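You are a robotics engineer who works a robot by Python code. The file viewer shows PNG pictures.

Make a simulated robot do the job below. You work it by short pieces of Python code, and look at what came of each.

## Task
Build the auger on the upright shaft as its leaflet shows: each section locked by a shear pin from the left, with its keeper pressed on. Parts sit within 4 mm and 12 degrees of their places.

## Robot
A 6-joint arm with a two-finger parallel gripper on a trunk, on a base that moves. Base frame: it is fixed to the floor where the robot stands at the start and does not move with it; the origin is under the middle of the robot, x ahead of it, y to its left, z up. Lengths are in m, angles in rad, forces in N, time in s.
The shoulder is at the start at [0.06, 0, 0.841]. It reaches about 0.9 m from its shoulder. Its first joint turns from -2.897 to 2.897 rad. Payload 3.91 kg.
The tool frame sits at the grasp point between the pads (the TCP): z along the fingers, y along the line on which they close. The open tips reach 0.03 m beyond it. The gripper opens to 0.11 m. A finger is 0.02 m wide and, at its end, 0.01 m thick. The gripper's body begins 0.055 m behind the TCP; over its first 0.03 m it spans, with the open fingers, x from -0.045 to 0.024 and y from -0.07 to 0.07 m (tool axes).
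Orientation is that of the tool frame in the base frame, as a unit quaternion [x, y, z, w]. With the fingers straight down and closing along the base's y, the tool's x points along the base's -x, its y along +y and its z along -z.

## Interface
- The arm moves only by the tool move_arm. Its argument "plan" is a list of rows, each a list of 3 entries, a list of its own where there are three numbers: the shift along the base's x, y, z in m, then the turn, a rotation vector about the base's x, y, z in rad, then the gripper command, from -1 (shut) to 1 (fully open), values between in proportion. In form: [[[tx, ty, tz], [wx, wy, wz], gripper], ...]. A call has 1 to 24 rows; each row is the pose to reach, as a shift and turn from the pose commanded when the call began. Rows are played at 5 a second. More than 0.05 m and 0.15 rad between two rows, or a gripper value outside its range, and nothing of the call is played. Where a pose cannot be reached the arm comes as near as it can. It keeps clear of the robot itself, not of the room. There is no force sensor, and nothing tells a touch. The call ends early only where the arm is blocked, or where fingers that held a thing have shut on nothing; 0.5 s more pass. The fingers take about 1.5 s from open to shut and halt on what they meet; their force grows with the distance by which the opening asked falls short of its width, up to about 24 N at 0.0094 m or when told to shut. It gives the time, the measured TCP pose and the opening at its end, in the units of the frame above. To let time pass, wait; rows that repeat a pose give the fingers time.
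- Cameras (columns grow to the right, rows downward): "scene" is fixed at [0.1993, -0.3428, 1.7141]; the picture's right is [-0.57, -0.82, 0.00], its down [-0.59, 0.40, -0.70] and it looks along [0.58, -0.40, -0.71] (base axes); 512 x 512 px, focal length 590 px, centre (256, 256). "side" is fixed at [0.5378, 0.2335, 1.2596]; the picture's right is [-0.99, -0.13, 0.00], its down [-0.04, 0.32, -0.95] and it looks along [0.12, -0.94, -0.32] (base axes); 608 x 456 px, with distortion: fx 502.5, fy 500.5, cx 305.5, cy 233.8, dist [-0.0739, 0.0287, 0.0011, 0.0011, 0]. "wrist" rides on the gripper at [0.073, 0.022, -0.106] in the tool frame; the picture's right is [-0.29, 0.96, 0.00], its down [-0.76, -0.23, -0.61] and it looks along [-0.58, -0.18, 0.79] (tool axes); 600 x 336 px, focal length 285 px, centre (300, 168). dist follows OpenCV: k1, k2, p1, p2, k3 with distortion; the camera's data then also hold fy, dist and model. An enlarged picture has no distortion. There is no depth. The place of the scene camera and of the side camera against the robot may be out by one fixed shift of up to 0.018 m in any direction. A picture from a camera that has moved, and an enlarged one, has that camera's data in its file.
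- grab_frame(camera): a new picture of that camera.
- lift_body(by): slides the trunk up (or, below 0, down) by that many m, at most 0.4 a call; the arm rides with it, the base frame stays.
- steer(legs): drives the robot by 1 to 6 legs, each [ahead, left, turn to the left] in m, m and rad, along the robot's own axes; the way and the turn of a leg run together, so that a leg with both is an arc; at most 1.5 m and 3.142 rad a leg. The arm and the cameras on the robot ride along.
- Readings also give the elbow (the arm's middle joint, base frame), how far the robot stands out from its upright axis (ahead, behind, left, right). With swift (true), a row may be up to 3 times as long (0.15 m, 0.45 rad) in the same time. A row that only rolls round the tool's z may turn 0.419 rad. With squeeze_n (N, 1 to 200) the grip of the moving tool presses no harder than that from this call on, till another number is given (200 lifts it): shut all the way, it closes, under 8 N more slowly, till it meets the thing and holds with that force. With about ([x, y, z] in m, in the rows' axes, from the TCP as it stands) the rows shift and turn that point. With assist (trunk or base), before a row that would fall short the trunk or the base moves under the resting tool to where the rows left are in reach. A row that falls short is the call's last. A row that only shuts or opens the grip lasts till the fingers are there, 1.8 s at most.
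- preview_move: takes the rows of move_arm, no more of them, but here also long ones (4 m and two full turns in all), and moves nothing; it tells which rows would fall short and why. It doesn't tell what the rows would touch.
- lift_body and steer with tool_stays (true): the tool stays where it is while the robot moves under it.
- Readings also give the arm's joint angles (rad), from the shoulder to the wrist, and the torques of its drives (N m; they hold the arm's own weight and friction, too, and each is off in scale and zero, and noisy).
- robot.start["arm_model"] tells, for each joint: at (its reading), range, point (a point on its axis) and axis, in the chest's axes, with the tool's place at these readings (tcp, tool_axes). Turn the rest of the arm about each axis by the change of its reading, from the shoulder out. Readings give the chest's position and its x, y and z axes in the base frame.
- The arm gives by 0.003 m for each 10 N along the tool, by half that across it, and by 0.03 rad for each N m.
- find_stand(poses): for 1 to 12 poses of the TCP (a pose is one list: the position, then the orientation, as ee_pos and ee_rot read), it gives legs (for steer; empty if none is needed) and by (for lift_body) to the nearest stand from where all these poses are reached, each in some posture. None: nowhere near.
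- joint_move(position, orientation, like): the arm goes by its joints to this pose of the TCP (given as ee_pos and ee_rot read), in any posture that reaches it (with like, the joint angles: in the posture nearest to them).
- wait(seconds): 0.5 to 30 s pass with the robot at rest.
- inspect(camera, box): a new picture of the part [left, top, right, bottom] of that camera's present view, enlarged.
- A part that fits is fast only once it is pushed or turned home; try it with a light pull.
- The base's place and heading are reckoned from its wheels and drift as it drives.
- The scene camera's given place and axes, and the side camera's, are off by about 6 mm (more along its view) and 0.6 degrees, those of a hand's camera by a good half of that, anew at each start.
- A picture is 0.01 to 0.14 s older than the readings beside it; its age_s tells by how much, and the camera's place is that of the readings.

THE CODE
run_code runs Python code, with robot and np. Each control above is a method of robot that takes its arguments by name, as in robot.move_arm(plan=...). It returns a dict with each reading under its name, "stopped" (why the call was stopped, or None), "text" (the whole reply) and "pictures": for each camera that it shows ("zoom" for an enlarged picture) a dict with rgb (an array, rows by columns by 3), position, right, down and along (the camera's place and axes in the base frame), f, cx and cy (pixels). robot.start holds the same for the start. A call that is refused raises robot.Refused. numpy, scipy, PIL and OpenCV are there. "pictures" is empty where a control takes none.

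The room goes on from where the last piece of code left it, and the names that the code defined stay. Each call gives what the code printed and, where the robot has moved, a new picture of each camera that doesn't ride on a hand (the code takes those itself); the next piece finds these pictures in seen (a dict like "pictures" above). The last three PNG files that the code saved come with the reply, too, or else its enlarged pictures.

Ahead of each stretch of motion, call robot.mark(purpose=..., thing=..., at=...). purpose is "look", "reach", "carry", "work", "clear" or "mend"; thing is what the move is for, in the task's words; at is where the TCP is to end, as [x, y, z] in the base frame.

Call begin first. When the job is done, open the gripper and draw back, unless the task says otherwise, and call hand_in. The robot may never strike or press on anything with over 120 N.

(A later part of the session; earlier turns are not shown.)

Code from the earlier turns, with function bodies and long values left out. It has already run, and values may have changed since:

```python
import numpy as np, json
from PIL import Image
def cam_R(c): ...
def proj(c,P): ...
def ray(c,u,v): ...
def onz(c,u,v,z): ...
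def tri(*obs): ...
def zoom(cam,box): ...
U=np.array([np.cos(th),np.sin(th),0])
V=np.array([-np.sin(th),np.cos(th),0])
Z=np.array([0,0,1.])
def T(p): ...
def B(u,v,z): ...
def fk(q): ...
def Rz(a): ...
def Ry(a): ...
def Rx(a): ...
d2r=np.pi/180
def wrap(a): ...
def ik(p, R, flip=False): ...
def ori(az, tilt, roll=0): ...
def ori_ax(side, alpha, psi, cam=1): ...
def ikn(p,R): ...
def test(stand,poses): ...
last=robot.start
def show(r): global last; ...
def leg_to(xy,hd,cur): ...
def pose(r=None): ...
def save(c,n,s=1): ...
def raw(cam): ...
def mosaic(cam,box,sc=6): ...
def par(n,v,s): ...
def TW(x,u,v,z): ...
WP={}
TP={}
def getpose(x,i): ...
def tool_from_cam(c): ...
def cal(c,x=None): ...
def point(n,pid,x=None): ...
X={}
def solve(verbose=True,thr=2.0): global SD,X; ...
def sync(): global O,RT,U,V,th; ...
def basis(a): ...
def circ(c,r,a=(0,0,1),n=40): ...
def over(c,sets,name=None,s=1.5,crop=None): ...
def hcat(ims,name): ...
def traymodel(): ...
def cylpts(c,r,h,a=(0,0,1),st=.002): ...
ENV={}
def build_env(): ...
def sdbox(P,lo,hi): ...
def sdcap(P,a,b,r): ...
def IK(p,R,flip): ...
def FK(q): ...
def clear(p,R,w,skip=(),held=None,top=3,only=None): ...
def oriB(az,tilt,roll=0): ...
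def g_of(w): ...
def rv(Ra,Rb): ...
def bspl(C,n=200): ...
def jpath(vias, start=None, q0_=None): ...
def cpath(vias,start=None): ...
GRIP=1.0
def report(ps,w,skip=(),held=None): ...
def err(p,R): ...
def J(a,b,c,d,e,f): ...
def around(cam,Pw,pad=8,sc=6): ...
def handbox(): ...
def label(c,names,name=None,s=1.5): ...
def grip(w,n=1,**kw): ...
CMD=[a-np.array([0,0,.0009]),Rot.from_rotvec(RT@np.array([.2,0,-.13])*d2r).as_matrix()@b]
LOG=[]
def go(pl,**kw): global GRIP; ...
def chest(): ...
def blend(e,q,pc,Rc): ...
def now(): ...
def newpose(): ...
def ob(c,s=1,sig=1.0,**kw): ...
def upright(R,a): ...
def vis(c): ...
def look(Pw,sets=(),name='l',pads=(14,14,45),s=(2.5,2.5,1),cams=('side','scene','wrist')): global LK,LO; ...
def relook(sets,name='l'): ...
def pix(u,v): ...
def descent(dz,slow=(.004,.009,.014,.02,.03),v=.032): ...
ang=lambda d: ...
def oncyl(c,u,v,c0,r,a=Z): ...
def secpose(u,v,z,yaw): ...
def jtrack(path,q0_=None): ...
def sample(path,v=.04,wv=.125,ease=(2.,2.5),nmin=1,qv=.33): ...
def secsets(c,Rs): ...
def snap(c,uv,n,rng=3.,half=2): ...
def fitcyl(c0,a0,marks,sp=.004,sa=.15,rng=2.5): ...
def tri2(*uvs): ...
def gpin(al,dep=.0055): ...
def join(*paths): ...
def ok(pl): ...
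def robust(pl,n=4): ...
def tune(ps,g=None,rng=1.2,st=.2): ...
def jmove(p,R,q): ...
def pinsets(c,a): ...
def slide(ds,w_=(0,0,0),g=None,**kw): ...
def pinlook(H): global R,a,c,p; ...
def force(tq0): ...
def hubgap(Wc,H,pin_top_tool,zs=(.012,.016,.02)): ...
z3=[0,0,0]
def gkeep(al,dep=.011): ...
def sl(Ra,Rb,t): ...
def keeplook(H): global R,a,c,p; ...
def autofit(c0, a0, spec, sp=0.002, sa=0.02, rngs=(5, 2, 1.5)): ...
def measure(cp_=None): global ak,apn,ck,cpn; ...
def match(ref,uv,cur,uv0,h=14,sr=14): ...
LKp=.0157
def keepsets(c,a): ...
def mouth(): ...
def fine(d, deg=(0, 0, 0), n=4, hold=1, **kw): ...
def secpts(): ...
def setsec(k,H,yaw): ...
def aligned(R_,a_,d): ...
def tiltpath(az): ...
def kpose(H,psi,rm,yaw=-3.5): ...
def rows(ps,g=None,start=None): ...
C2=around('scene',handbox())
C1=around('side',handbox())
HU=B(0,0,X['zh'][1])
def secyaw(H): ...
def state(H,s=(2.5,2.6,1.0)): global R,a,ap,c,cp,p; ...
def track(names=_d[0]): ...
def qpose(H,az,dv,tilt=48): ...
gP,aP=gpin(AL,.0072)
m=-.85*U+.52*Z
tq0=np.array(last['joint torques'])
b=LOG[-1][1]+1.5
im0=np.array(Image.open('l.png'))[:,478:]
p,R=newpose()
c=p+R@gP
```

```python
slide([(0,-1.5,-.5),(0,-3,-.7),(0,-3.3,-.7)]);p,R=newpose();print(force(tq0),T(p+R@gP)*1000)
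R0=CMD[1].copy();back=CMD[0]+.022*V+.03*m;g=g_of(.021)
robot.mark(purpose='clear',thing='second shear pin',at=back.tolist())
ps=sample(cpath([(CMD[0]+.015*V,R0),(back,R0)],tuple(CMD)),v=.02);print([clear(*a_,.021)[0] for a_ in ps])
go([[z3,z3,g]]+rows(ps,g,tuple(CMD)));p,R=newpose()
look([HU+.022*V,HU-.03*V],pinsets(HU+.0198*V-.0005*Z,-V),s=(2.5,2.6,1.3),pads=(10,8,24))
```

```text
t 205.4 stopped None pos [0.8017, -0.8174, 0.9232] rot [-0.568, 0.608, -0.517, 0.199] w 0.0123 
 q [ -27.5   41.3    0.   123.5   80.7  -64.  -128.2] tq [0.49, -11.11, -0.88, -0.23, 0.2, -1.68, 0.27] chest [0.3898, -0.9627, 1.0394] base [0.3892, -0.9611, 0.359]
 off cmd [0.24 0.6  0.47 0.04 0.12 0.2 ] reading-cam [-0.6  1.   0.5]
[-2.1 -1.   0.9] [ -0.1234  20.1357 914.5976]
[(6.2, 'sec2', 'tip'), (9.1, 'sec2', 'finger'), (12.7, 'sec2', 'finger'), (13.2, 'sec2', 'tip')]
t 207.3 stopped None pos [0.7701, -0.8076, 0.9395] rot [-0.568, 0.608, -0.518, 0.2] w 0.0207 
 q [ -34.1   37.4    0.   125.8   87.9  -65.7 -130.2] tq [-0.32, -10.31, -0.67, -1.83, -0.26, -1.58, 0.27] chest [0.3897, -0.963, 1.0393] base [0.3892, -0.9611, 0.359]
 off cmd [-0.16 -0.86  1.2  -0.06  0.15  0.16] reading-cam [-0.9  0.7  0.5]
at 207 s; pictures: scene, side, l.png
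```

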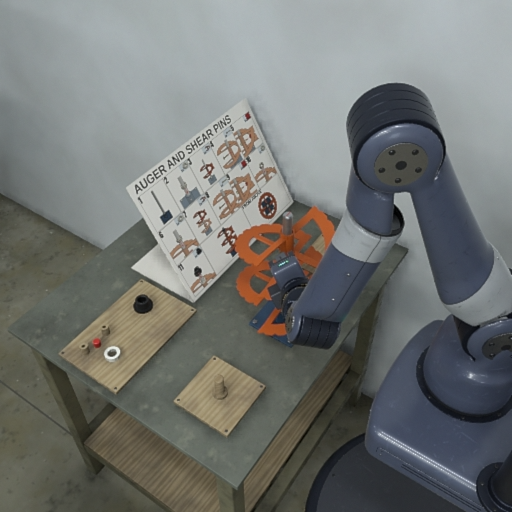

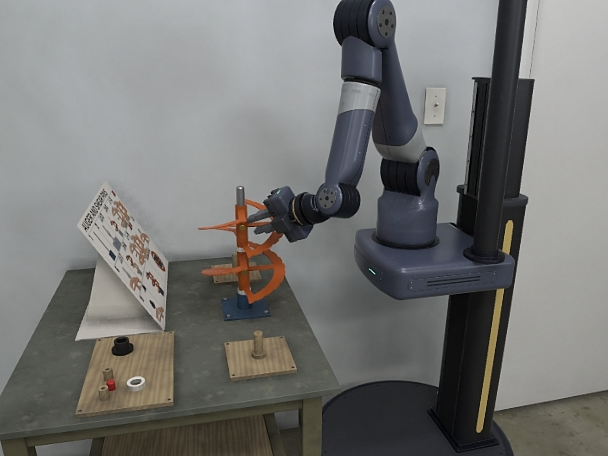

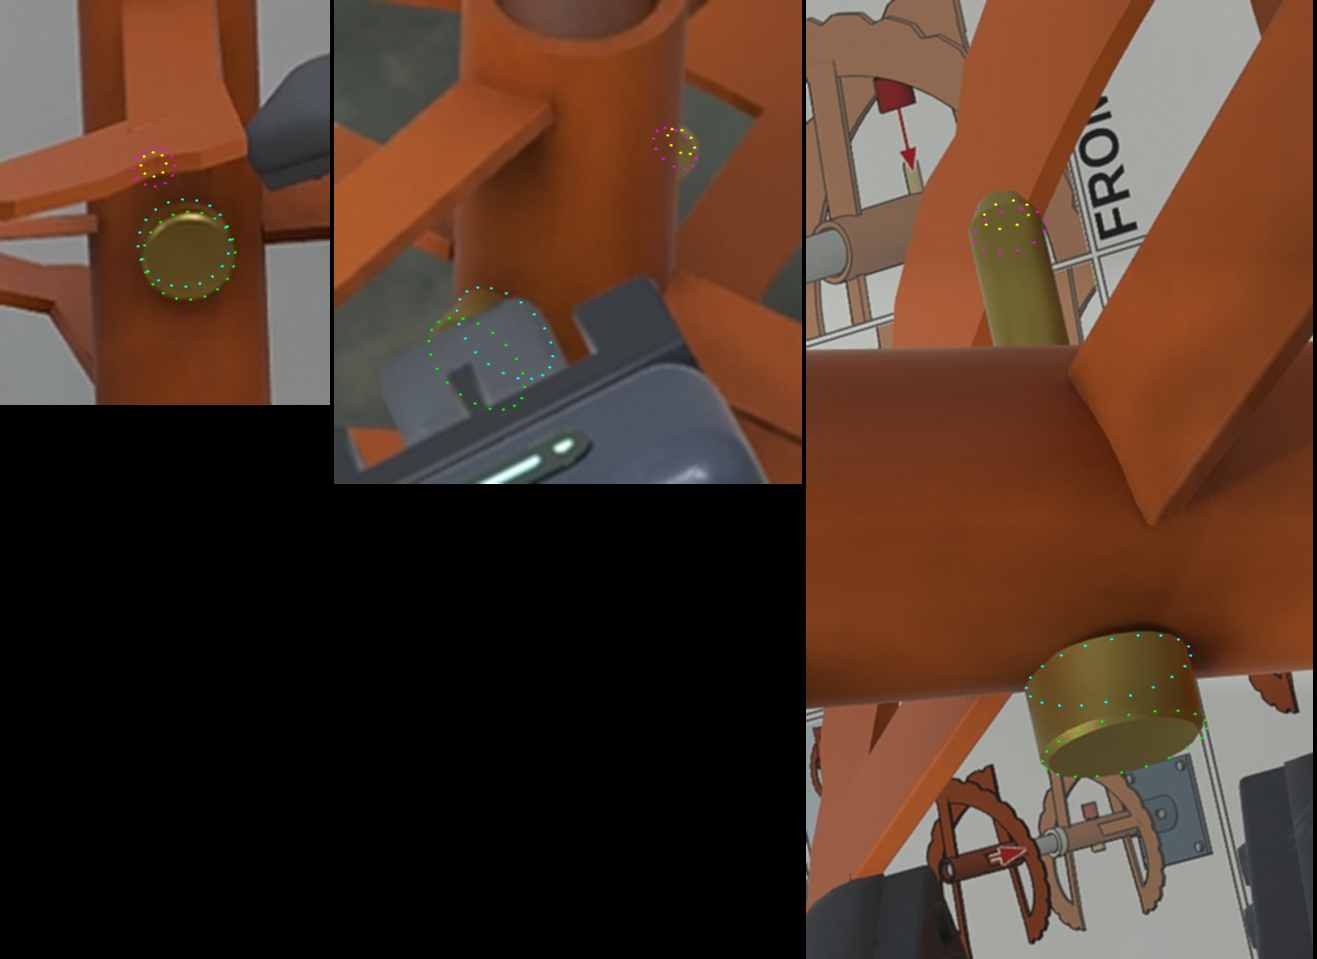

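```python
cp2,ap2=fitcyl(HU+.0198*V-.0005*Z,-V,[((.00315,None),[(976,265),(990,330),(1048,250),(1062,320)]),((.007,.0006),[(141,255),(158,289),(188,300),(222,286),(235,255)]),((.007,.007),[(1060,648),(1140,631),(470,291)]),((.007,None),[(1031,720),(1196,685),(445,312)]),((.00315,.0465),[(697,160),(690,169)])],sp=.001,sa=.02,rng=2)
TIP2=cp2+.0485*ap2;print('tip',T(TIP2)*1000)
ENV['pin2']=np.vstack([cylpts(cp2,.007,.007,ap2),cylpts(cp2,.0032,.0485,ap2)])
A2_=28;gK,aK=gkeep(A2_,.0115);print(gK,aK)
def upper(p,R):
    q=IK(p,R,0);e=FK(q)[2];s_=chest()[0]+chest()[1]@[.06,0,0]
    return e
for az in(66,70,74,78):
    Rg=oriB(az,A2_);pg=WP['keepB'](X)-Rg@gK;print(az,clear(pg,Rg,.023,['keepB'],top=6),clear(pg,Rg,.0147,['keepB'],top=2),np.round(IK(pg,Rg,1)/d2r),T(FK(IK(pg,Rg,1))[2]))
```

```text
res [ 0.1  0.3  0.  -0.2 -0.4 -0.5 -0.4  0.2  0.2 -0.4  0.1  1.   0.4  0.4 -0.1  0.1 -2.3] sd [0.21 0.07 0.12 0.5  0.28]
centre [-0.0001  0.0195  0.9148] axis [-0.0028 -1.      0.0087]
tip [ -0.2255 -29.0076 915.2565]
[0.0016 0.     0.0198] [0.4695 0.     0.8829]
66 [(3.3, 'holderA', 'finger'), (6.1, 'ringC', 'tip'), (7.0, 'holderB', 'tip'), (46.2, 'sec2', 'fore'), (72.6, 'bush', 'cam'), (74.3, 'table', 'cam')] [(3.3, 'holderA', 'finger'), (5.2, 'holderB', 'tip')] [ -12.   84.    0.   33. -150.  -49.  109.] [-0.0213  0.1299  1.0633]
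70 [(4.6, 'holderA', 'finger'), (6.0, 'ringC', 'tip'), (8.3, 'holderB', 'tip'), (42.1, 'sec2', 'fore'), (67.4, 'bush', 'cam'), (71.7, 'leaflet', 'cam')] [(4.6, 'holderA', 'finger'), (6.1, 'holderB', 'tip')] [ -12.   85.    0.   31. -150.  -52.  106.] [-0.0184  0.128   1.0562]
74 [(5.7, 'holderA', 'finger'), (6.0, 'ringC', 'tip'), (8.3, 'holderB', 'tip'), (37.2, 'sec2', 'fore'), (62.7, 'bush', 'cam'), (64.8, 'leaflet', 'cam')] [(5.7, 'holderA', 'finger'), (6.0, 'holderB', 'tip')] [ -12.   87.    0.   28. -150.  -56.  103.] [-0.0155  0.1265  1.0483]
78 [(6.3, 'ringC', 'tip'), (6.7, 'holderA', 'finger'), (7.0, 'holderB', 'tip'), (31.3, 'sec2', 'fore'), (58.7, 'leaflet', 'cam'), (58.8, 'bush', 'cam')] [(5.3, 'holderB', 'tip'), (6.7, 'holderA', 'finger')] [ -11.   88.    0.   24. -150.  -59.  100.] [-0.0126  0.1252  1.0392]
at 207 s; pictures: none, as the robot has not moved
```

```python
Rg=oriB(71,A2_);pg=WP['keepB'](X)-Rg@gK
p,R=CMD[0].copy(),CMD[1].copy()
path=jpath([(p+.035*m+.02*V,R,1),J(-44,29,120,70,-52,-105),J(-33,35,100,-30,-30,-5),J(-17,62,52,-135,-48,100),(pg+.07*Z,Rg,1),(pg+.024*Z,Rg,1)],tuple(CMD))
ps=sample(path,wv=.147,ease=(2,3.5),qv=.36);report(ps,.023);pl=rows(ps,g_of(.023),tuple(CMD));print(len(ps),robust(pl) if len(pl)<25 else None)
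```

```text
[-0.046  0.073  0.945] [ -37   36    0  126   90  -66 -130] [(11.0, 'sec2', 'tip'), (41.3, 'shaft', 'tip')]
[-0.04   0.102  0.955] [ -40   34    0  126   89  -65 -126] [(3.8, 'sec2', 'tip'), (64.5, 'pin2', 'tip')]
[-0.025  0.13   0.962] [ -42   32    0  125   85  -62 -121] [(6.7, 'sec2', 'tip'), (84.5, 'sec1', 'tip')]
[-0.009  0.158  0.97 ] [ -42   32    0  123   79  -60 -115] [(37.9, 'sec2', 'tip'), (98.4, 'sec1', 'tip')]
[0.007 0.185 0.978] [ -42   31    0  122   73  -57 -108] [(71.6, 'sec2', 'tip'), (124.0, 'sec1', 'tip')]
[0.021 0.213 0.988] [ -42   31    0  120   66  -54 -101] [(106.4, 'sec2', 'tip'), (155.8, 'sec1', 'tip')]
[0.034 0.242 0.998] [-42  31   0 118  58 -52 -94] [(108.4, 'sec2', 'cam'), (164.0, 'sec1', 'cam')]
[0.046 0.27  1.009] [-41  31   0 116  50 -49 -85] [(110.2, 'sec2', 'cam'), (165.0, 'sec1', 'cam')]
[0.055 0.298 1.02 ] [-40  31   0 114  41 -47 -76] [(117.8, 'sec2', 'cam'), (170.7, 'sec1', 'cam')]
[0.063 0.326 1.03 ] [-39  32   0 112  30 -44 -66] [(130.5, 'sec2', 'cam'), (180.9, 'sec1', 'cam')]
[0.07  0.354 1.039] [-38  33   0 109  19 -42 -54] [(146.6, 'sec2', 'cam'), (194.2, 'sec1', 'cam')]
[0.077 0.38  1.047] [-37  34   0 106   6 -40 -41] [(164.2, 'sec2', 'cam'), (203.8, 'pegN', 'cam')]
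[0.084 0.404 1.052] [-35  35   0 102  -9 -38 -26] [(173.8, 'sec2', 'wrist'), (209.0, 'pegN', 'cam')]
[0.094 0.425 1.052] [-33  38   0  97 -26 -37  -9] [(169.2, 'sec2', 'wrist'), (214.3, 'pegN', 'cam')]
[0.108 0.441 1.047] [-30  41   0  91 -44 -37   9] [(166.3, 'sec2', 'wrist'), (218.1, 'pegN', 'cam')]
[0.128 0.448 1.033] [-28  45   0  83 -64 -38  29] [(166.8, 'sec2', 'wrist'), (218.4, 'pegN', 'cam')]
[0.151 0.443 1.01 ] [-25  49   0  75 -83 -40  48] [(169.4, 'sec2', 'wrist'), (213.8, 'shaft', 'fore')]
[0.174 0.428 0.982] [-22  54   0  67 -99 -43  63] [(169.8, 'sec2', 'fore'), (202.6, 'shaft', 'fore')]
[0.195 0.408 0.955] [ -20   58    0   61 -111  -45   75] [(163.1, 'sec2', 'fore'), (190.6, 'shaft', 'fore')]
[0.214 0.386 0.929] [ -18   61    0   56 -121  -47   84] [(154.2, 'sec2', 'fore'), (177.5, 'shaft', 'fore')]
[0.232 0.362 0.903] [ -17   65    0   50 -130  -49   92] [(142.8, 'sec2', 'fore'), (154.6, 'holderB', 'tip')]
[0.248 0.338 0.876] [ -15   69    0   45 -137  -51   98] [(118.3, 'holderB', 'tip'), (128.9, 'sec2', 'fore')]
[0.262 0.313 0.849] [ -14   73    0   41 -143  -53  102] [(86.0, 'holderB', 'tip'), (97.0, 'keepB', 'tip')]
[0.272 0.292 0.818] [ -13   77    0   36 -148  -54  105] [(54.9, 'holderB', 'tip'), (62.3, 'keepB', 'tip')]
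[0.277 0.28  0.791] [ -12   80    0   33 -150  -55  106] [(34.2, 'holderB', 'tip'), (34.9, 'holderA', 'tip')]
[0.278 0.276 0.774] [ -12   82    0   32 -150  -54  106] [(18.6, 'keepB', 'tip'), (20.2, 'holderA', 'tip')]
[0.278 0.276 0.767] [ -12   83    0   32 -150  -54  106] [(12.1, 'keepB', 'tip'), (15.5, 'holderB', 'tip')]
27 None
at 207 s; pictures: none, as the robot has not moved
```

```python
path=jpath([(p+.04*m+.012*V,R,1),(p+.065*m+.06*V,R,1),J(-40,14,132,50,-30,-85),J(-28,22,120,-40,-14,10),J(-17,54,72,-135,-30,102),(pg+.07*Z,Rg,1),(pg+.022*Z,Rg,1)],tuple(CMD))
ps=sample(path,wv=.147,v=.042,ease=(2,3.5),qv=.38);report(ps,.023);pl=rows(ps,g_of(.023),tuple(CMD));print(len(ps),robust(pl) if len(pl)<25 else None,min(clear(*a_,.023)[0] for a_ in path[::2]))
```

```text
[-0.052  0.068  0.946] [ -37   36    0  127   91  -67 -131] [(14.8, 'sec2', 'tip'), (39.5, 'shaft', 'tip')]
[-0.072  0.093  0.962] [ -44   31    0  128   97  -68 -132] [(36.4, 'sec2', 'tip'), (71.5, 'shaft', 'tip')]
[-0.067  0.123  0.969] [ -47   29    0  128   96  -66 -128] [(36.7, 'sec2', 'tip'), (94.9, 'shaft', 'tip')]
[-0.058  0.143  0.974] [ -47   27    0  128   91  -61 -123] [(40.8, 'sec2', 'tip'), (107.6, 'sec1', 'tip')]
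[-0.049  0.161  0.978] [ -47   25    0  128   85  -57 -117] [(48.1, 'sec2', 'tip'), (113.4, 'sec1', 'tip')]
[-0.041  0.18   0.983] [ -46   23    0  129   78  -52 -110] [(64.2, 'sec2', 'tip'), (125.6, 'sec1', 'tip')]
[-0.035  0.198  0.989] [ -44   21    0  129   70  -47 -103] [(84.2, 'sec2', 'tip'), (142.9, 'sec1', 'tip')]
[-0.031  0.218  0.995] [-43  20   0 129  61 -42 -94] [(105.8, 'sec2', 'tip'), (163.3, 'sec1', 'tip')]
[-0.029  0.237  0.999] [-41  18   0 129  50 -37 -83] [(127.7, 'sec2', 'finger'), (184.9, 'shaft', 'body')]
[-0.028  0.257  1.002] [-39  18   0 129  37 -32 -70] [(136.8, 'sec2', 'cam'), (193.0, 'shaft', 'cam')]
[-0.027  0.276  1.003] [-36  18   0 127  20 -27 -53] [(139.9, 'sec2', 'cam'), (193.7, 'sec1', 'cam')]
[-0.02   0.293  1.   ] [-33  19   0 124   0 -23 -33] [(138.1, 'sec2', 'cam'), (189.5, 'sec1', 'cam')]
[-0.004  0.307  0.995] [-31  22   0 120 -20 -20 -11] [(130.0, 'sec2', 'cam'), (182.1, 'sec1', 'cam')]
[0.021 0.319 0.989] [-28  26   0 114 -41 -19  10] [(118.9, 'sec2', 'cam'), (172.1, 'sec1', 'cam')]
[0.055 0.331 0.98 ] [-26  31   0 106 -62 -20  31] [(109.1, 'sec2', 'cam'), (161.9, 'sec1', 'cam')]
[0.093 0.34  0.968] [-23  37   0  97 -82 -22  50] [(106.3, 'sec2', 'cam'), (155.0, 'sec1', 'cam')]
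[0.129 0.343 0.95 ] [-21  43   0  88 -99 -26  66] [(109.6, 'sec2', 'cam'), (152.4, 'sec1', 'cam')]
[0.164 0.34  0.929] [ -19   49    0   79 -113  -30   79] [(114.7, 'sec2', 'cam'), (151.3, 'sec1', 'cam')]
[0.196 0.332 0.905] [ -17   56    0   69 -125  -35   89] [(121.2, 'sec2', 'cam'), (150.7, 'sec1', 'cam')]
[0.225 0.32  0.879] [ -16   62    0   59 -134  -40   97] [(122.1, 'holderB', 'tip'), (128.9, 'sec2', 'fore')]
[0.25  0.305 0.85 ] [ -14   68    0   49 -142  -46  102] [(88.5, 'holderB', 'tip'), (97.1, 'keepB', 'tip')]
[0.268 0.288 0.818] [ -13   75    0   40 -148  -51  105] [(56.1, 'holderB', 'tip'), (61.9, 'holderA', 'tip')]
[0.276 0.279 0.79 ] [ -12   80    0   34 -150  -54  106] [(33.4, 'holderA', 'tip'), (33.9, 'holderB', 'tip')]
[0.278 0.276 0.772] [ -12   82    0   32 -150  -54  106] [(16.9, 'keepB', 'tip'), (19.3, 'holderA', 'tip')]
[0.278 0.276 0.765] [ -12   83    0   32 -150  -54  106] [(10.3, 'keepB', 'tip'), (13.9, 'holderB', 'tip')]
25 None (12.2, 'sec2', 'tip')
at 207 s; pictures: none, as the robot has not moved
```

```python
ps=sample(path,wv=.149,v=.047,ease=(1.8,3.2),qv=.42);pl=rows(ps,g_of(.023),tuple(CMD));print(len(ps));assert len(ps)<25 and robust(pl,2)==3
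robot.mark(purpose='reach',thing='second keeper',at=pg.tolist())
go(pl);p,R=newpose();c=WP['keepB'](X)
look([c+.012*Z,c-.016*Z,c+.035*V,c-.035*V],keepsets(c,-Z)+[circ(B(.289,.2502,.7322),.0087),circ(B(.2891,.3098,.7322),.0087),[p+R@TP[k](X,last['width']) for k in TP if k[:3]=='tip']],s=(2,1.8,.8),pads=(12,10,25));print(Image.open('l.png').size)
```

```text
23
t 212.3 stopped None pos [0.9938, -0.4979, 0.7646] rot [0.694, -0.678, -0.174, -0.169] w 0.0237 
 q [ -11.8   82.7    0.    32.3 -149.8  -53.6  105.3] tq [0.25, -22.63, -0.73, -8.41, 0.44, 0.15, 0.22] chest [0.3924, -0.9634, 1.0404] base [0.3892, -0.9611, 0.359]
 off cmd [-0.45 -1.33  0.71  0.14 -0.04 -0.04] reading-cam [-0.1 -0.3 -1.1]
(1416, 564)
at 212 s; pictures: scene, side, l.png
```

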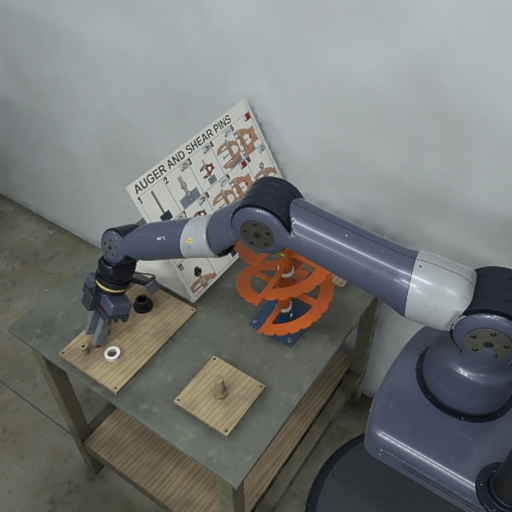

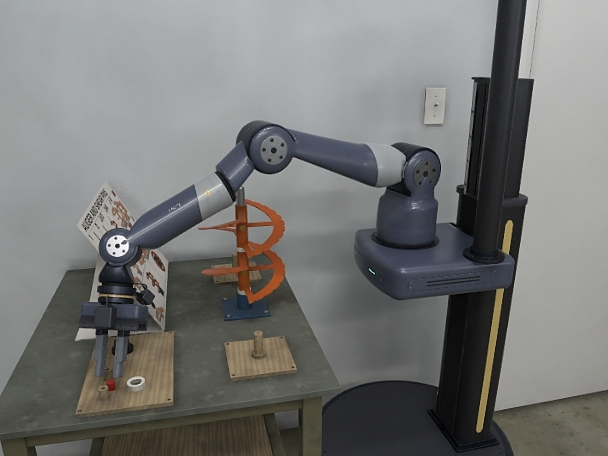

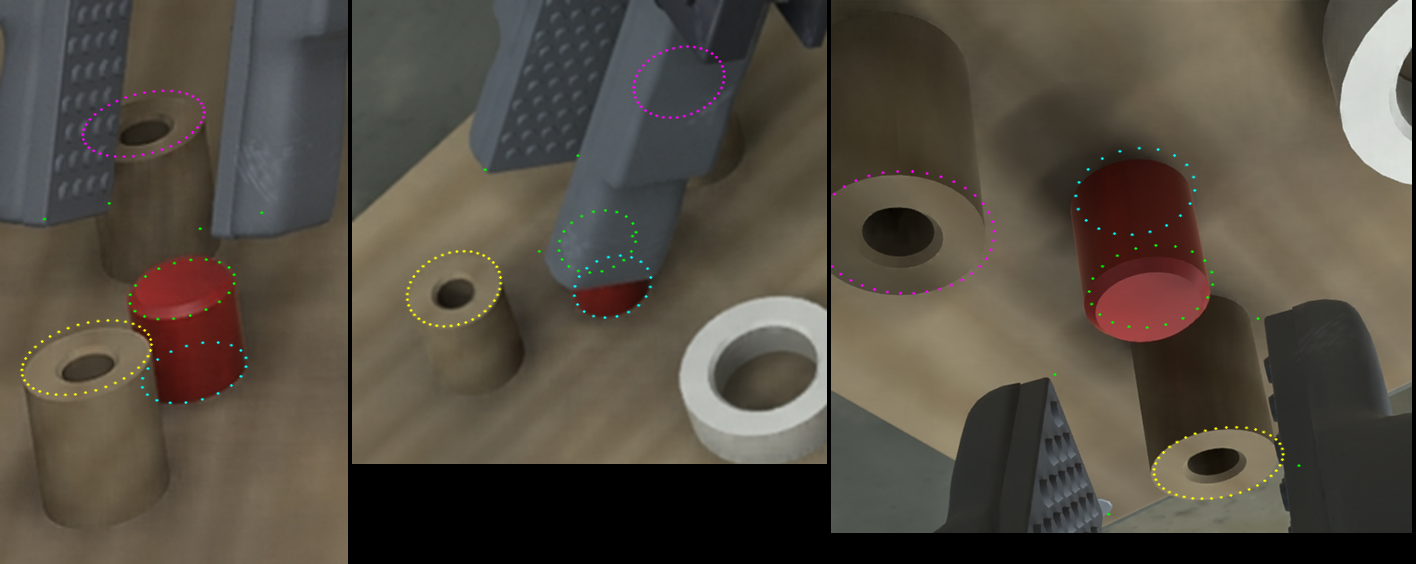

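```python
ck,ak=fitcyl(c,-Z,[((.00735,None),[(1076,250),(1200,240),(240,325),(131,312),(576,297),(651,286)]),((.00735,LKp),[(1100,168),(1140,159),(200,401),(225,390),(610,317)]),((.00735,.001),[(1130,259),(1170,255)])],sp=.002,sa=.002,rng=3)
d=ck-(p+R@gK);print(RT.T@d*1000);print(clear(p+d,R,.0235,['keepB']))
dl=d-Z*(d@Z);pl=[[(dl*.7*min(1,2*t)+Z*(d@Z)*t).tolist(),z3,GRIP] for t in(.2,.55,.85,1,1)]
assert np.linalg.norm(dl)<.004
go(pl+[[pl[-1][0],z3,-1]],squeeze_n=16);p,R=newpose()
gK1=R.T@(ck-p);print(gK1,gK);gK1[1]=0;aK1=-R.T@Z;HELD=cylpts(gK1,.00735,LKp,aK1)
c=p+R@gK1;look([c,c-.016*Z],keepsets(c,R@aK1),s=(3,3,1.3),pads=(12,10,25))
```

```text
res [ 1.1 -0.2  2.4 -2.8 -2.5  0.  -0.1  0.1 -1.4 -2.4 -1.4  0.4  0.6] sd [0.08 0.13 0.1  0.11 0.11]
centre [0.2814 0.2836 0.7254] axis [-0.0002 -0.0004 -1.    ]
[  1.4449   1.8576 -22.0905]
[(5.9, 'holderA', 'finger'), (6.9, 'ringC', 'tip'), (7.7, 'holderB', 'tip')]
t 214.3 stopped None pos [0.9953, -0.4967, 0.7425] rot [0.694, -0.679, -0.174, -0.168] w 0.0143 
 q [ -11.9   86.1    0.    29.1 -149.9  -53.5  105.5] tq [-0.08, -22.18, -0.74, -9.06, 0.3, -0.05, 0.31] chest [0.3924, -0.9634, 1.0403] base [0.3892, -0.9611, 0.359]
 off cmd [ 0.66 -1.52  0.38  0.07  0.2  -0.09] reading-cam [-0.4 -0.8 -0.8]
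[0.001  0.0008 0.0198] [0.0016 0.     0.0198]
at 214 s; pictures: scene, side, l.png
```

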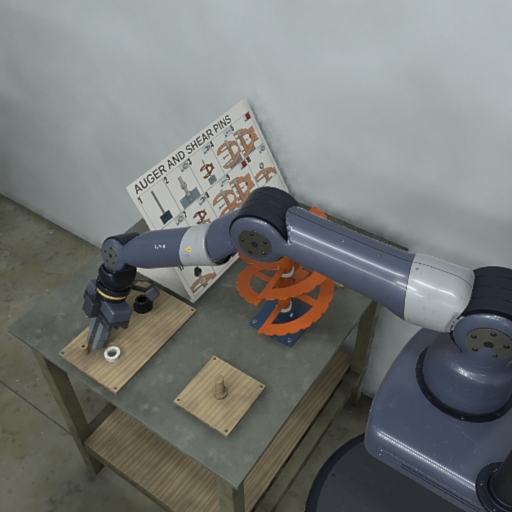

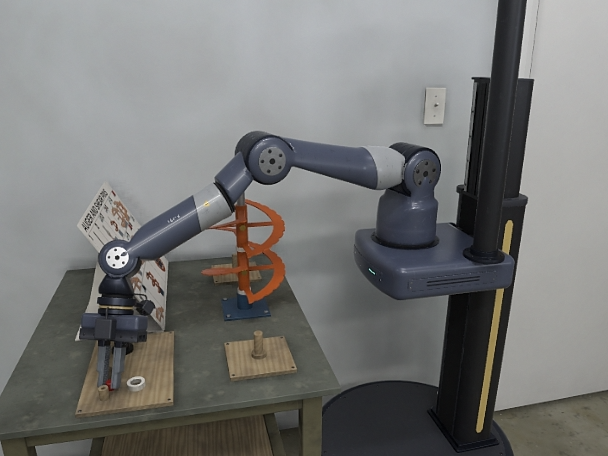

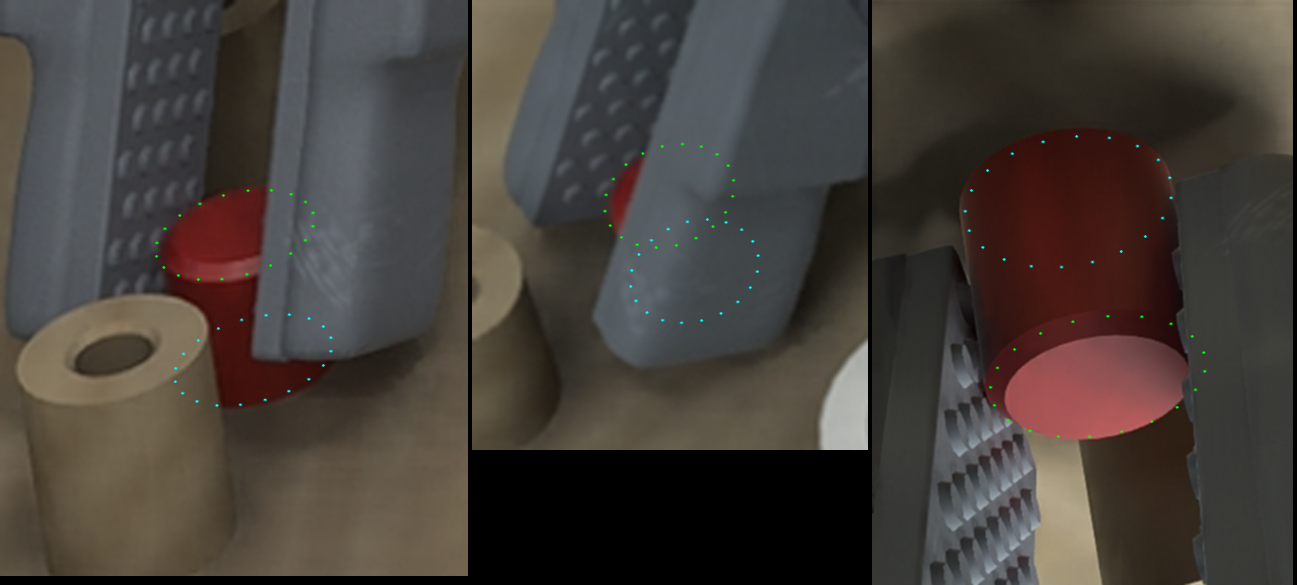

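```python
ENV.pop('keepB');AB=A2_
gK1=gK1+.0003*aK1
pk,Rk=kpose(HU+.0001*Z-.0002*U,-12,.038,0)
p,R=CMD[0].copy(),CMD[1].copy();up=(p+.03*Z,R)
pin_=(pk-.05*Rk[:,2]-.002*Z,Rk)
path=join(cpath([up],tuple(CMD)),jpath([(p+.08*Z,R,1),J(-24,42,85,-140,-42,105),J(-5,-5,128,-135,-50,100),J(60,15,132,-115,-90,97),(pk-.13*Rk[:,2]-.02*V,Rk,1),(*pin_,1)],up),cpath([(pk-.015*Rk[:,2]-.003*V,Rk),(pk,Rk)],pin_))
ps=sample(path,wv=.147,v=.045,ease=(2.5,5));report(ps,.0145,held=HELD);print(len(ps),min(clear(*a_,.0145,held=HELD)[0] for a_ in path[200::3]))
```

```text
[0.279 0.277 0.757] [ -12   84    0   30 -150  -54  106] [(5.6, 'holderB', 'tip'), (13.4, 'holderA', 'tip')]
[0.277 0.279 0.789] [ -12   80    0   33 -151  -55  107] [(24.7, 'holderB', 'held'), (31.8, 'holderA', 'held')]
[0.259 0.292 0.827] [ -14   74    0   40 -150  -54  107] [(62.6, 'holderB', 'held'), (72.4, 'holderA', 'tip')]
[0.23  0.305 0.859] [ -15   67    0   48 -148  -53  107] [(100.6, 'holderB', 'tip'), (106.6, 'ringC', 'held')]
[0.197 0.313 0.887] [ -16   60    0   57 -146  -51  107] [(115.8, 'sec2', 'cam'), (138.2, 'ringC', 'held')]
[0.161 0.315 0.913] [ -17   53    0   66 -145  -49  106] [(101.4, 'sec2', 'cam'), (158.9, 'sec1', 'cam')]
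[0.123 0.31  0.936] [ -18   47    0   75 -143  -48  105] [(89.1, 'sec2', 'cam'), (161.5, 'sec1', 'cam')]
[0.086 0.299 0.958] [ -18   40    0   83 -141  -47  105] [(80.5, 'sec2', 'cam'), (151.1, 'shaft', 'cam')]
[0.05  0.282 0.977] [ -17   33    0   91 -140  -46  104] [(79.9, 'sec2', 'cam'), (136.7, 'shaft', 'cam')]
[0.014 0.261 0.993] [ -15   26    0   98 -139  -46  103] [(93.5, 'sec2', 'cam'), (129.2, 'shaft', 'cam')]
[-0.02   0.236  1.005] [ -13   20    0  105 -137  -47  102] [(98.1, 'sec2', 'body'), (130.9, 'shaft', 'cam')]
[-0.054  0.208  1.013] [  -8   14    0  112 -136  -49  102] [(88.0, 'sec2', 'body'), (123.3, 'shaft', 'body')]
[-0.087  0.178  1.015] [  -2    8    0  118 -134  -53  101] [(97.7, 'sec2', 'body'), (110.4, 'shaft', 'body')]
[-0.113  0.151  1.015] [   6    5    0  123 -132  -57  100] [(110.0, 'shaft', 'body'), (111.8, 'sec2', 'finger')]
[-0.127  0.131  1.014] [  13    5    0  126 -129  -61  100] [(104.5, 'shaft', 'body'), (112.7, 'sec2', 'body')]
[-0.134  0.114  1.015] [  20    6    0  127 -127  -66   99] [(99.7, 'shaft', 'body'), (105.7, 'sec2', 'body')]
[-0.135  0.096  1.019] [  27    8    0  127 -125  -70   99] [(97.3, 'shaft', 'body'), (101.2, 'sec2', 'body')]
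[-0.131  0.076  1.024] [  34   11    0  127 -123  -75   99] [(96.3, 'shaft', 'body'), (96.8, 'sec2', 'body')]
[-0.123  0.05   1.029] [  40   15    0  125 -122  -80   99] [(90.7, 'sec2', 'body'), (96.6, 'shaft', 'body')]
[-0.112  0.016  1.032] [  46   21    0  121 -120  -85  100] [(82.1, 'sec2', 'body'), (82.8, 'shaft', 'tip')]
[-0.099 -0.026  1.03 ] [  51   28    0  115 -119  -91  100] [(64.8, 'shaft', 'tip'), (73.3, 'sec2', 'body')]
[-0.087 -0.068  1.02 ] [  55   36    0  109 -118  -96  102] [(60.7, 'sec2', 'finger'), (64.6, 'wall', 'wrist')]
[-0.078 -0.108  1.002] [  58   45    0  102 -117 -100  103] [(24.2, 'wall', 'wrist'), (38.8, 'sec2', 'tip')]
[-0.069 -0.141  0.974] [  59   54    0   94 -117 -104  104] [(-10.1, 'wall', 'wrist'), (28.4, 'sec2', 'tip')]
[-0.057 -0.159  0.936] [  59   63    0   87 -115 -107  104] [(-29.0, 'wall', 'wrist'), (32.7, 'sec2', 'held')]
[-0.039 -0.139  0.909] [  55   68    0   86 -113 -107  103] [(-9.9, 'wall', 'wrist'), (24.2, 'sec2', 'tip')]
[-0.028 -0.11   0.908] [  52   68    0   89 -110 -105  102] [(18.8, 'sec2', 'finger'), (19.4, 'wall', 'wrist')]
[-0.017 -0.089  0.911] [  49   67    0   91 -108 -103  101] [(14.4, 'sec2', 'finger'), (26.8, 'pin2', 'held')]
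[-0.011 -0.077  0.913] [  47   66    0   92 -106 -103  100] [(13.2, 'sec2', 'finger'), (14.3, 'pin2', 'held')]
[-0.008 -0.072  0.914] [  47   66    0   93 -106 -102  100] [(10.1, 'pin2', 'held'), (13.1, 'sec2', 'finger')]
30 (-29.0, 'wall', 'wrist')
at 214 s; pictures: none, as the robot has not moved
```

```python
Rz_=lambda a:Rz(a*d2r)
pin_=(B(-.045,-.088,.903),Rz_(-7)@Rk)
path=join(cpath([up],tuple(CMD)),jpath([(p+.08*Z,R,1),J(-22,42,85,-140,-42,105),J(2,-2,128,-130,-50,100),J(62,22,132,-116,-88,104),(B(-.11,-.125,.895),Rz_(-16)@Rk,1),(B(-.07,-.10,.897),Rz_(-10)@Rk,1),(*pin_,1)],up),cpath([(pk-.015*U-.006*V-.004*Z,Rz_(-2)@Rk),(pk,Rk)],pin_))
ps=sample(path,wv=.147,v=.045,ease=(2.5,6));report(ps,.0145,held=HELD);print(len(ps),min(clear(*a_,.0145,held=HELD)[0] for a_ in path[220::3]))
```

```text
[0.279 0.277 0.757] [ -12   84    0   30 -150  -54  106] [(5.5, 'holderB', 'tip'), (13.3, 'holderA', 'tip')]
[0.277 0.278 0.788] [ -12   81    0   33 -151  -55  107] [(24.3, 'holderB', 'held'), (31.1, 'holderA', 'held')]
[0.26  0.289 0.827] [ -13   74    0   40 -150  -54  107] [(62.6, 'holderB', 'held'), (70.8, 'holderA', 'tip')]
[0.232 0.298 0.86 ] [ -14   67    0   49 -148  -53  107] [(101.2, 'holderB', 'tip'), (107.1, 'ringC', 'held')]
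[0.199 0.303 0.888] [ -15   60    0   58 -146  -51  106] [(107.9, 'sec2', 'cam'), (137.5, 'ringC', 'held')]
[0.163 0.3   0.914] [ -16   53    0   67 -144  -49  106] [(89.9, 'sec2', 'cam'), (151.8, 'sec1', 'cam')]
[0.127 0.291 0.936] [ -16   46    0   76 -142  -48  105] [(74.7, 'sec2', 'cam'), (153.0, 'sec1', 'cam')]
[0.091 0.277 0.957] [ -15   39    0   85 -140  -47  105] [(64.5, 'sec2', 'cam'), (131.7, 'shaft', 'cam')]
[0.056 0.257 0.975] [ -13   33    0   92 -138  -46  104] [(65.2, 'sec2', 'cam'), (115.3, 'shaft', 'cam')]
[0.022 0.233 0.989] [ -11   26    0  100 -136  -47  103] [(82.9, 'sec2', 'cam'), (108.6, 'shaft', 'cam')]
[-0.012  0.207  0.999] [  -7   20    0  107 -135  -48  103] [(71.5, 'sec2', 'body'), (109.9, 'shaft', 'body')]
[-0.045  0.179  1.005] [  -3   15    0  113 -133  -50  102] [(68.9, 'sec2', 'body'), (89.7, 'shaft', 'body')]
[-0.077  0.151  1.006] [   4   11    0  119 -130  -53  102] [(80.7, 'sec2', 'finger'), (85.0, 'shaft', 'body')]
[-0.1    0.128  1.004] [  11    9    0  123 -128  -57  101] [(82.7, 'shaft', 'body'), (88.3, 'sec2', 'tip')]
[-0.115  0.111  1.002] [  18    9    0  126 -127  -61  102] [(81.4, 'shaft', 'body'), (91.6, 'sec2', 'body')]
[-0.126  0.096  1.001] [  24   10    0  127 -125  -64  102] [(87.0, 'sec2', 'body'), (87.8, 'shaft', 'body')]
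[-0.132  0.081  1.002] [  31   11    0  128 -123  -68  102] [(84.7, 'sec2', 'body'), (94.2, 'shaft', 'body')]
[-0.135  0.066  1.003] [  37   14    0  129 -122  -72  102] [(80.1, 'sec2', 'body'), (98.0, 'shaft', 'body')]
[-0.136  0.048  1.005] [  43   17    0  129 -120  -76  102] [(74.3, 'sec2', 'body'), (105.4, 'shaft', 'body')]
[-0.134  0.027  1.007] [  49   22    0  128 -119  -80  101] [(70.9, 'sec2', 'body'), (108.3, 'shaft', 'tip')]
[-0.131  0.     1.006] [  54   27    0  126 -117  -85  100] [(68.0, 'sec2', 'finger'), (97.9, 'shaft', 'tip')]
[-0.126 -0.034  0.997] [  59   35    0  122 -116  -89   99] [(53.6, 'sec2', 'tip'), (92.3, 'shaft', 'tip')]
[-0.119 -0.071  0.976] [  63   45    0  117 -114  -93   96] [(27.0, 'sec2', 'tip'), (80.2, 'wall', 'wrist')]
[-0.109 -0.098  0.943] [  64   55    0  111 -113  -96   93] [(13.1, 'sec2', 'held'), (56.0, 'wall', 'wrist')]
[-0.091 -0.109  0.909] [  62   64    0  104 -111  -99   91] [(15.3, 'sec2', 'tip'), (44.6, 'wall', 'wrist')]
[-0.062 -0.097  0.9  ] [  56   67    0  100 -108 -100   92] [(18.7, 'sec2', 'tip'), (43.0, 'sec1', 'finger')]
[-0.039 -0.085  0.905] [  52   66    0   98 -106 -101   95] [(14.4, 'sec2', 'finger'), (30.8, 'pin2', 'held')]
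[-0.023 -0.078  0.91 ] [  49   66    0   95 -106 -102   98] [(12.8, 'sec2', 'finger'), (16.3, 'pin2', 'held')]
[-0.012 -0.074  0.912] [  47   66    0   93 -106 -102  100] [(11.1, 'pin2', 'held'), (12.8, 'sec2', 'finger')]
[-0.008 -0.072  0.914] [  47   66    0   93 -106 -102  100] [(10.1, 'pin2', 'held'), (13.1, 'sec2', 'finger')]
30 (10.2, 'pin2', 'held')
at 214 s; pictures: none, as the robot has not moved
```

```python
path=join(cpath([up],tuple(CMD)),jpath([(p+.08*Z,R,1),J(-21,42,85,-140,-43,105),J(3,-1,128,-130,-51,100),J(61,24,135,-116,-86,102),(B(-.125,-.13,.885),Rz_(-16)@Rk,1),(B(-.075,-.10,.895),Rz_(-10)@Rk,1),(*pin_,1)],up),cpath([(pk-.015*U-.006*V-.004*Z,Rz_(-2)@Rk),(pk,Rk)],pin_))
for wv_ in(.2,.21,.22,.23,.24):
    ps=sample(path,wv=wv_,v=.052,ease=(3,7))
    if len(ps)<25: break
print(wv_,len(ps));report(ps[-10:],.0145,held=HELD);c1=min(clear(*a_,.0145,['pin2'],held=HELD)[0] for a_ in path[220:390:2]);print(c1)
pl=rows(ps,start=tuple(CMD));assert len(ps)<25 and c1[0]>14 and robust(pl,2)==3
robot.mark(purpose='carry',thing='second keeper',at=kpose(HU,-12,.015,0)[0].tolist())
go(pl,swift=True);p,R=newpose();print(T(mouth())*1000)
c=p+R@gK1;look([c,HU+.022*V],keepsets(c,R@aK1)+pinsets(cp2,ap2),s=(2.5,2.6,1.2),pads=(12,10,25))
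C2=around('scene',handbox());label(C2,vis(C2),'c2',2.2);C1=around('side',handbox());label(C1,vis(C1),'c1',2.2);
```

```text
0.24 25
[-0.142  0.025  0.995] [  51   26    0  129 -118  -81   99] [(66.3, 'sec2', 'body'), (115.7, 'shaft', 'tip')]
[-0.134 -0.023  0.987] [  59   36    0  124 -117  -88   97] [(46.7, 'sec2', 'tip'), (99.8, 'shaft', 'tip')]
[-0.127 -0.068  0.963] [  64   47    0  118 -115  -93   94] [(19.6, 'sec2', 'tip'), (82.9, 'wall', 'wrist')]
[-0.117 -0.1    0.929] [  66   58    0  110 -114  -96   91] [(17.9, 'sec2', 'held'), (54.3, 'wall', 'wrist')]
[-0.094 -0.109  0.899] [  62   66    0  103 -111  -99   90] [(23.0, 'sec2', 'tip'), (43.1, 'wall', 'wrist')]
[-0.063 -0.097  0.898] [  56   67    0  100 -108 -100   92] [(19.6, 'sec2', 'tip'), (41.9, 'sec1', 'finger')]
[-0.04  -0.086  0.905] [  52   66    0   98 -106 -101   95] [(14.4, 'sec2', 'finger'), (31.0, 'pin2', 'held')]
[-0.023 -0.078  0.91 ] [  49   66    0   95 -106 -102   98] [(12.8, 'sec2', 'finger'), (16.3, 'pin2', 'held')]
[-0.012 -0.074  0.912] [  47   66    0   93 -106 -102  100] [(11.1, 'pin2', 'held'), (12.8, 'sec2', 'finger')]
[-0.008 -0.072  0.914] [  47   66    0   93 -106 -102  100] [(10.1, 'pin2', 'held'), (13.1, 'sec2', 'finger')]
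(16.3, 'sec2', 'tip')
Traceback (most recent call last):
  File "code156", line 6, in <module>
    pl=rows(ps,start=tuple(CMD));assert len(ps)<25 and c1[0]>14 and robust(pl,2)==3
                                        ^^^^^^^^^^^^^^^^^^^^^^^^^^^^^^^^^^^^^^^^^^^
AssertionError
at 214 s; pictures: none, as the robot has not moved
```

```python
for wv_ in(.24,.25,.26,.27,.28,.3):
    ps=sample(path,wv=wv_,v=.066,ease=(3.8,9.5))
    if len(ps)<25: break
print(wv_,len(ps));report(ps[-10:],.0145,held=HELD)
pl=rows(ps,start=tuple(CMD));assert len(ps)<25 and robust(pl,2)==3
robot.mark(purpose='carry',thing='second keeper',at=kpose(HU,-12,.015,0)[0].tolist())
go(pl,swift=True);p,R=newpose();print(T(mouth())*1000)
c=p+R@gK1;look([c,HU+.022*V],keepsets(c,R@aK1)+pinsets(cp2,ap2),s=(2.5,2.6,1.2),pads=(12,10,25))
C2=around('scene',handbox());label(C2,vis(C2),'c2',2.2);C1=around('side',handbox());label(C1,vis(C1),'c1',2.2);
```

```text
0.24 24
[-0.14   0.01   0.994] [  54   29    0  128 -118  -84   99] [(61.2, 'sec2', 'tip'), (108.7, 'shaft', 'tip')]
[-0.132 -0.041  0.979] [  62   41    0  122 -116  -90   96] [(36.5, 'sec2', 'tip'), (99.0, 'shaft', 'tip')]
[-0.124 -0.081  0.951] [  65   51    0  115 -115  -94   93] [(16.4, 'sec2', 'tip'), (71.0, 'wall', 'wrist')]
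[-0.112 -0.106  0.918] [  65   61    0  108 -114  -97   91] [(21.1, 'sec2', 'held'), (48.4, 'wall', 'wrist')]
[-0.085 -0.106  0.897] [  61   67    0  102 -111 -100   90] [(21.1, 'sec2', 'tip'), (44.0, 'wall', 'wrist')]
[-0.057 -0.094  0.9  ] [  55   67    0  100 -108 -100   93] [(18.5, 'sec2', 'finger'), (41.2, 'sec1', 'finger')]
[-0.037 -0.084  0.906] [  52   66    0   97 -106 -101   96] [(14.0, 'sec2', 'finger'), (28.0, 'pin2', 'held')]
[-0.021 -0.077  0.91 ] [  49   66    0   95 -106 -102   98] [(12.7, 'sec2', 'finger'), (15.4, 'pin2', 'held')]
[-0.012 -0.073  0.913] [  47   66    0   93 -106 -102  100] [(10.9, 'pin2', 'held'), (12.9, 'sec2', 'finger')]
[-0.008 -0.072  0.914] [  47   66    0   93 -106 -102  100] [(10.1, 'pin2', 'held'), (13.1, 'sec2', 'finger')]
t 220.2 stopped None pos [0.8457, -0.9219, 0.9141] rot [-0.02, 0.67, 0.733, 0.114] w 0.0143 
 q [  46.6   65.8    0.    92.7 -105.6 -102.2  100.2] tq [-0.24, -16.71, -0.63, -2.08, 0.36, -1.45, 0.27] chest [0.3921, -0.9642, 1.0406] base [0.3892, -0.9611, 0.359]
 off cmd [-0.5  -0.02  0.6  -0.01 -0.07 -0.06] reading-cam [-0.4  0.1  0. ]
[ -0.6633 -38.031  915.9251]
scene {'fb++': (703, 459), 'ri++': (850, 513), 'ro++': (890, 423), 'ri+-': (758, 721), 'ro+-': (722, 803), 'fb-+': (667, 408)}
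side {'fb++': (361, 354), 'ri++': (475, 356), 'ro++': (495, 253), 'ri+-': (428, 603), 'ro+-': (409, 703), 'fb-+': (308, 340)}
at 220 s; pictures: scene, side, l.png, c2.png, c1.png
```

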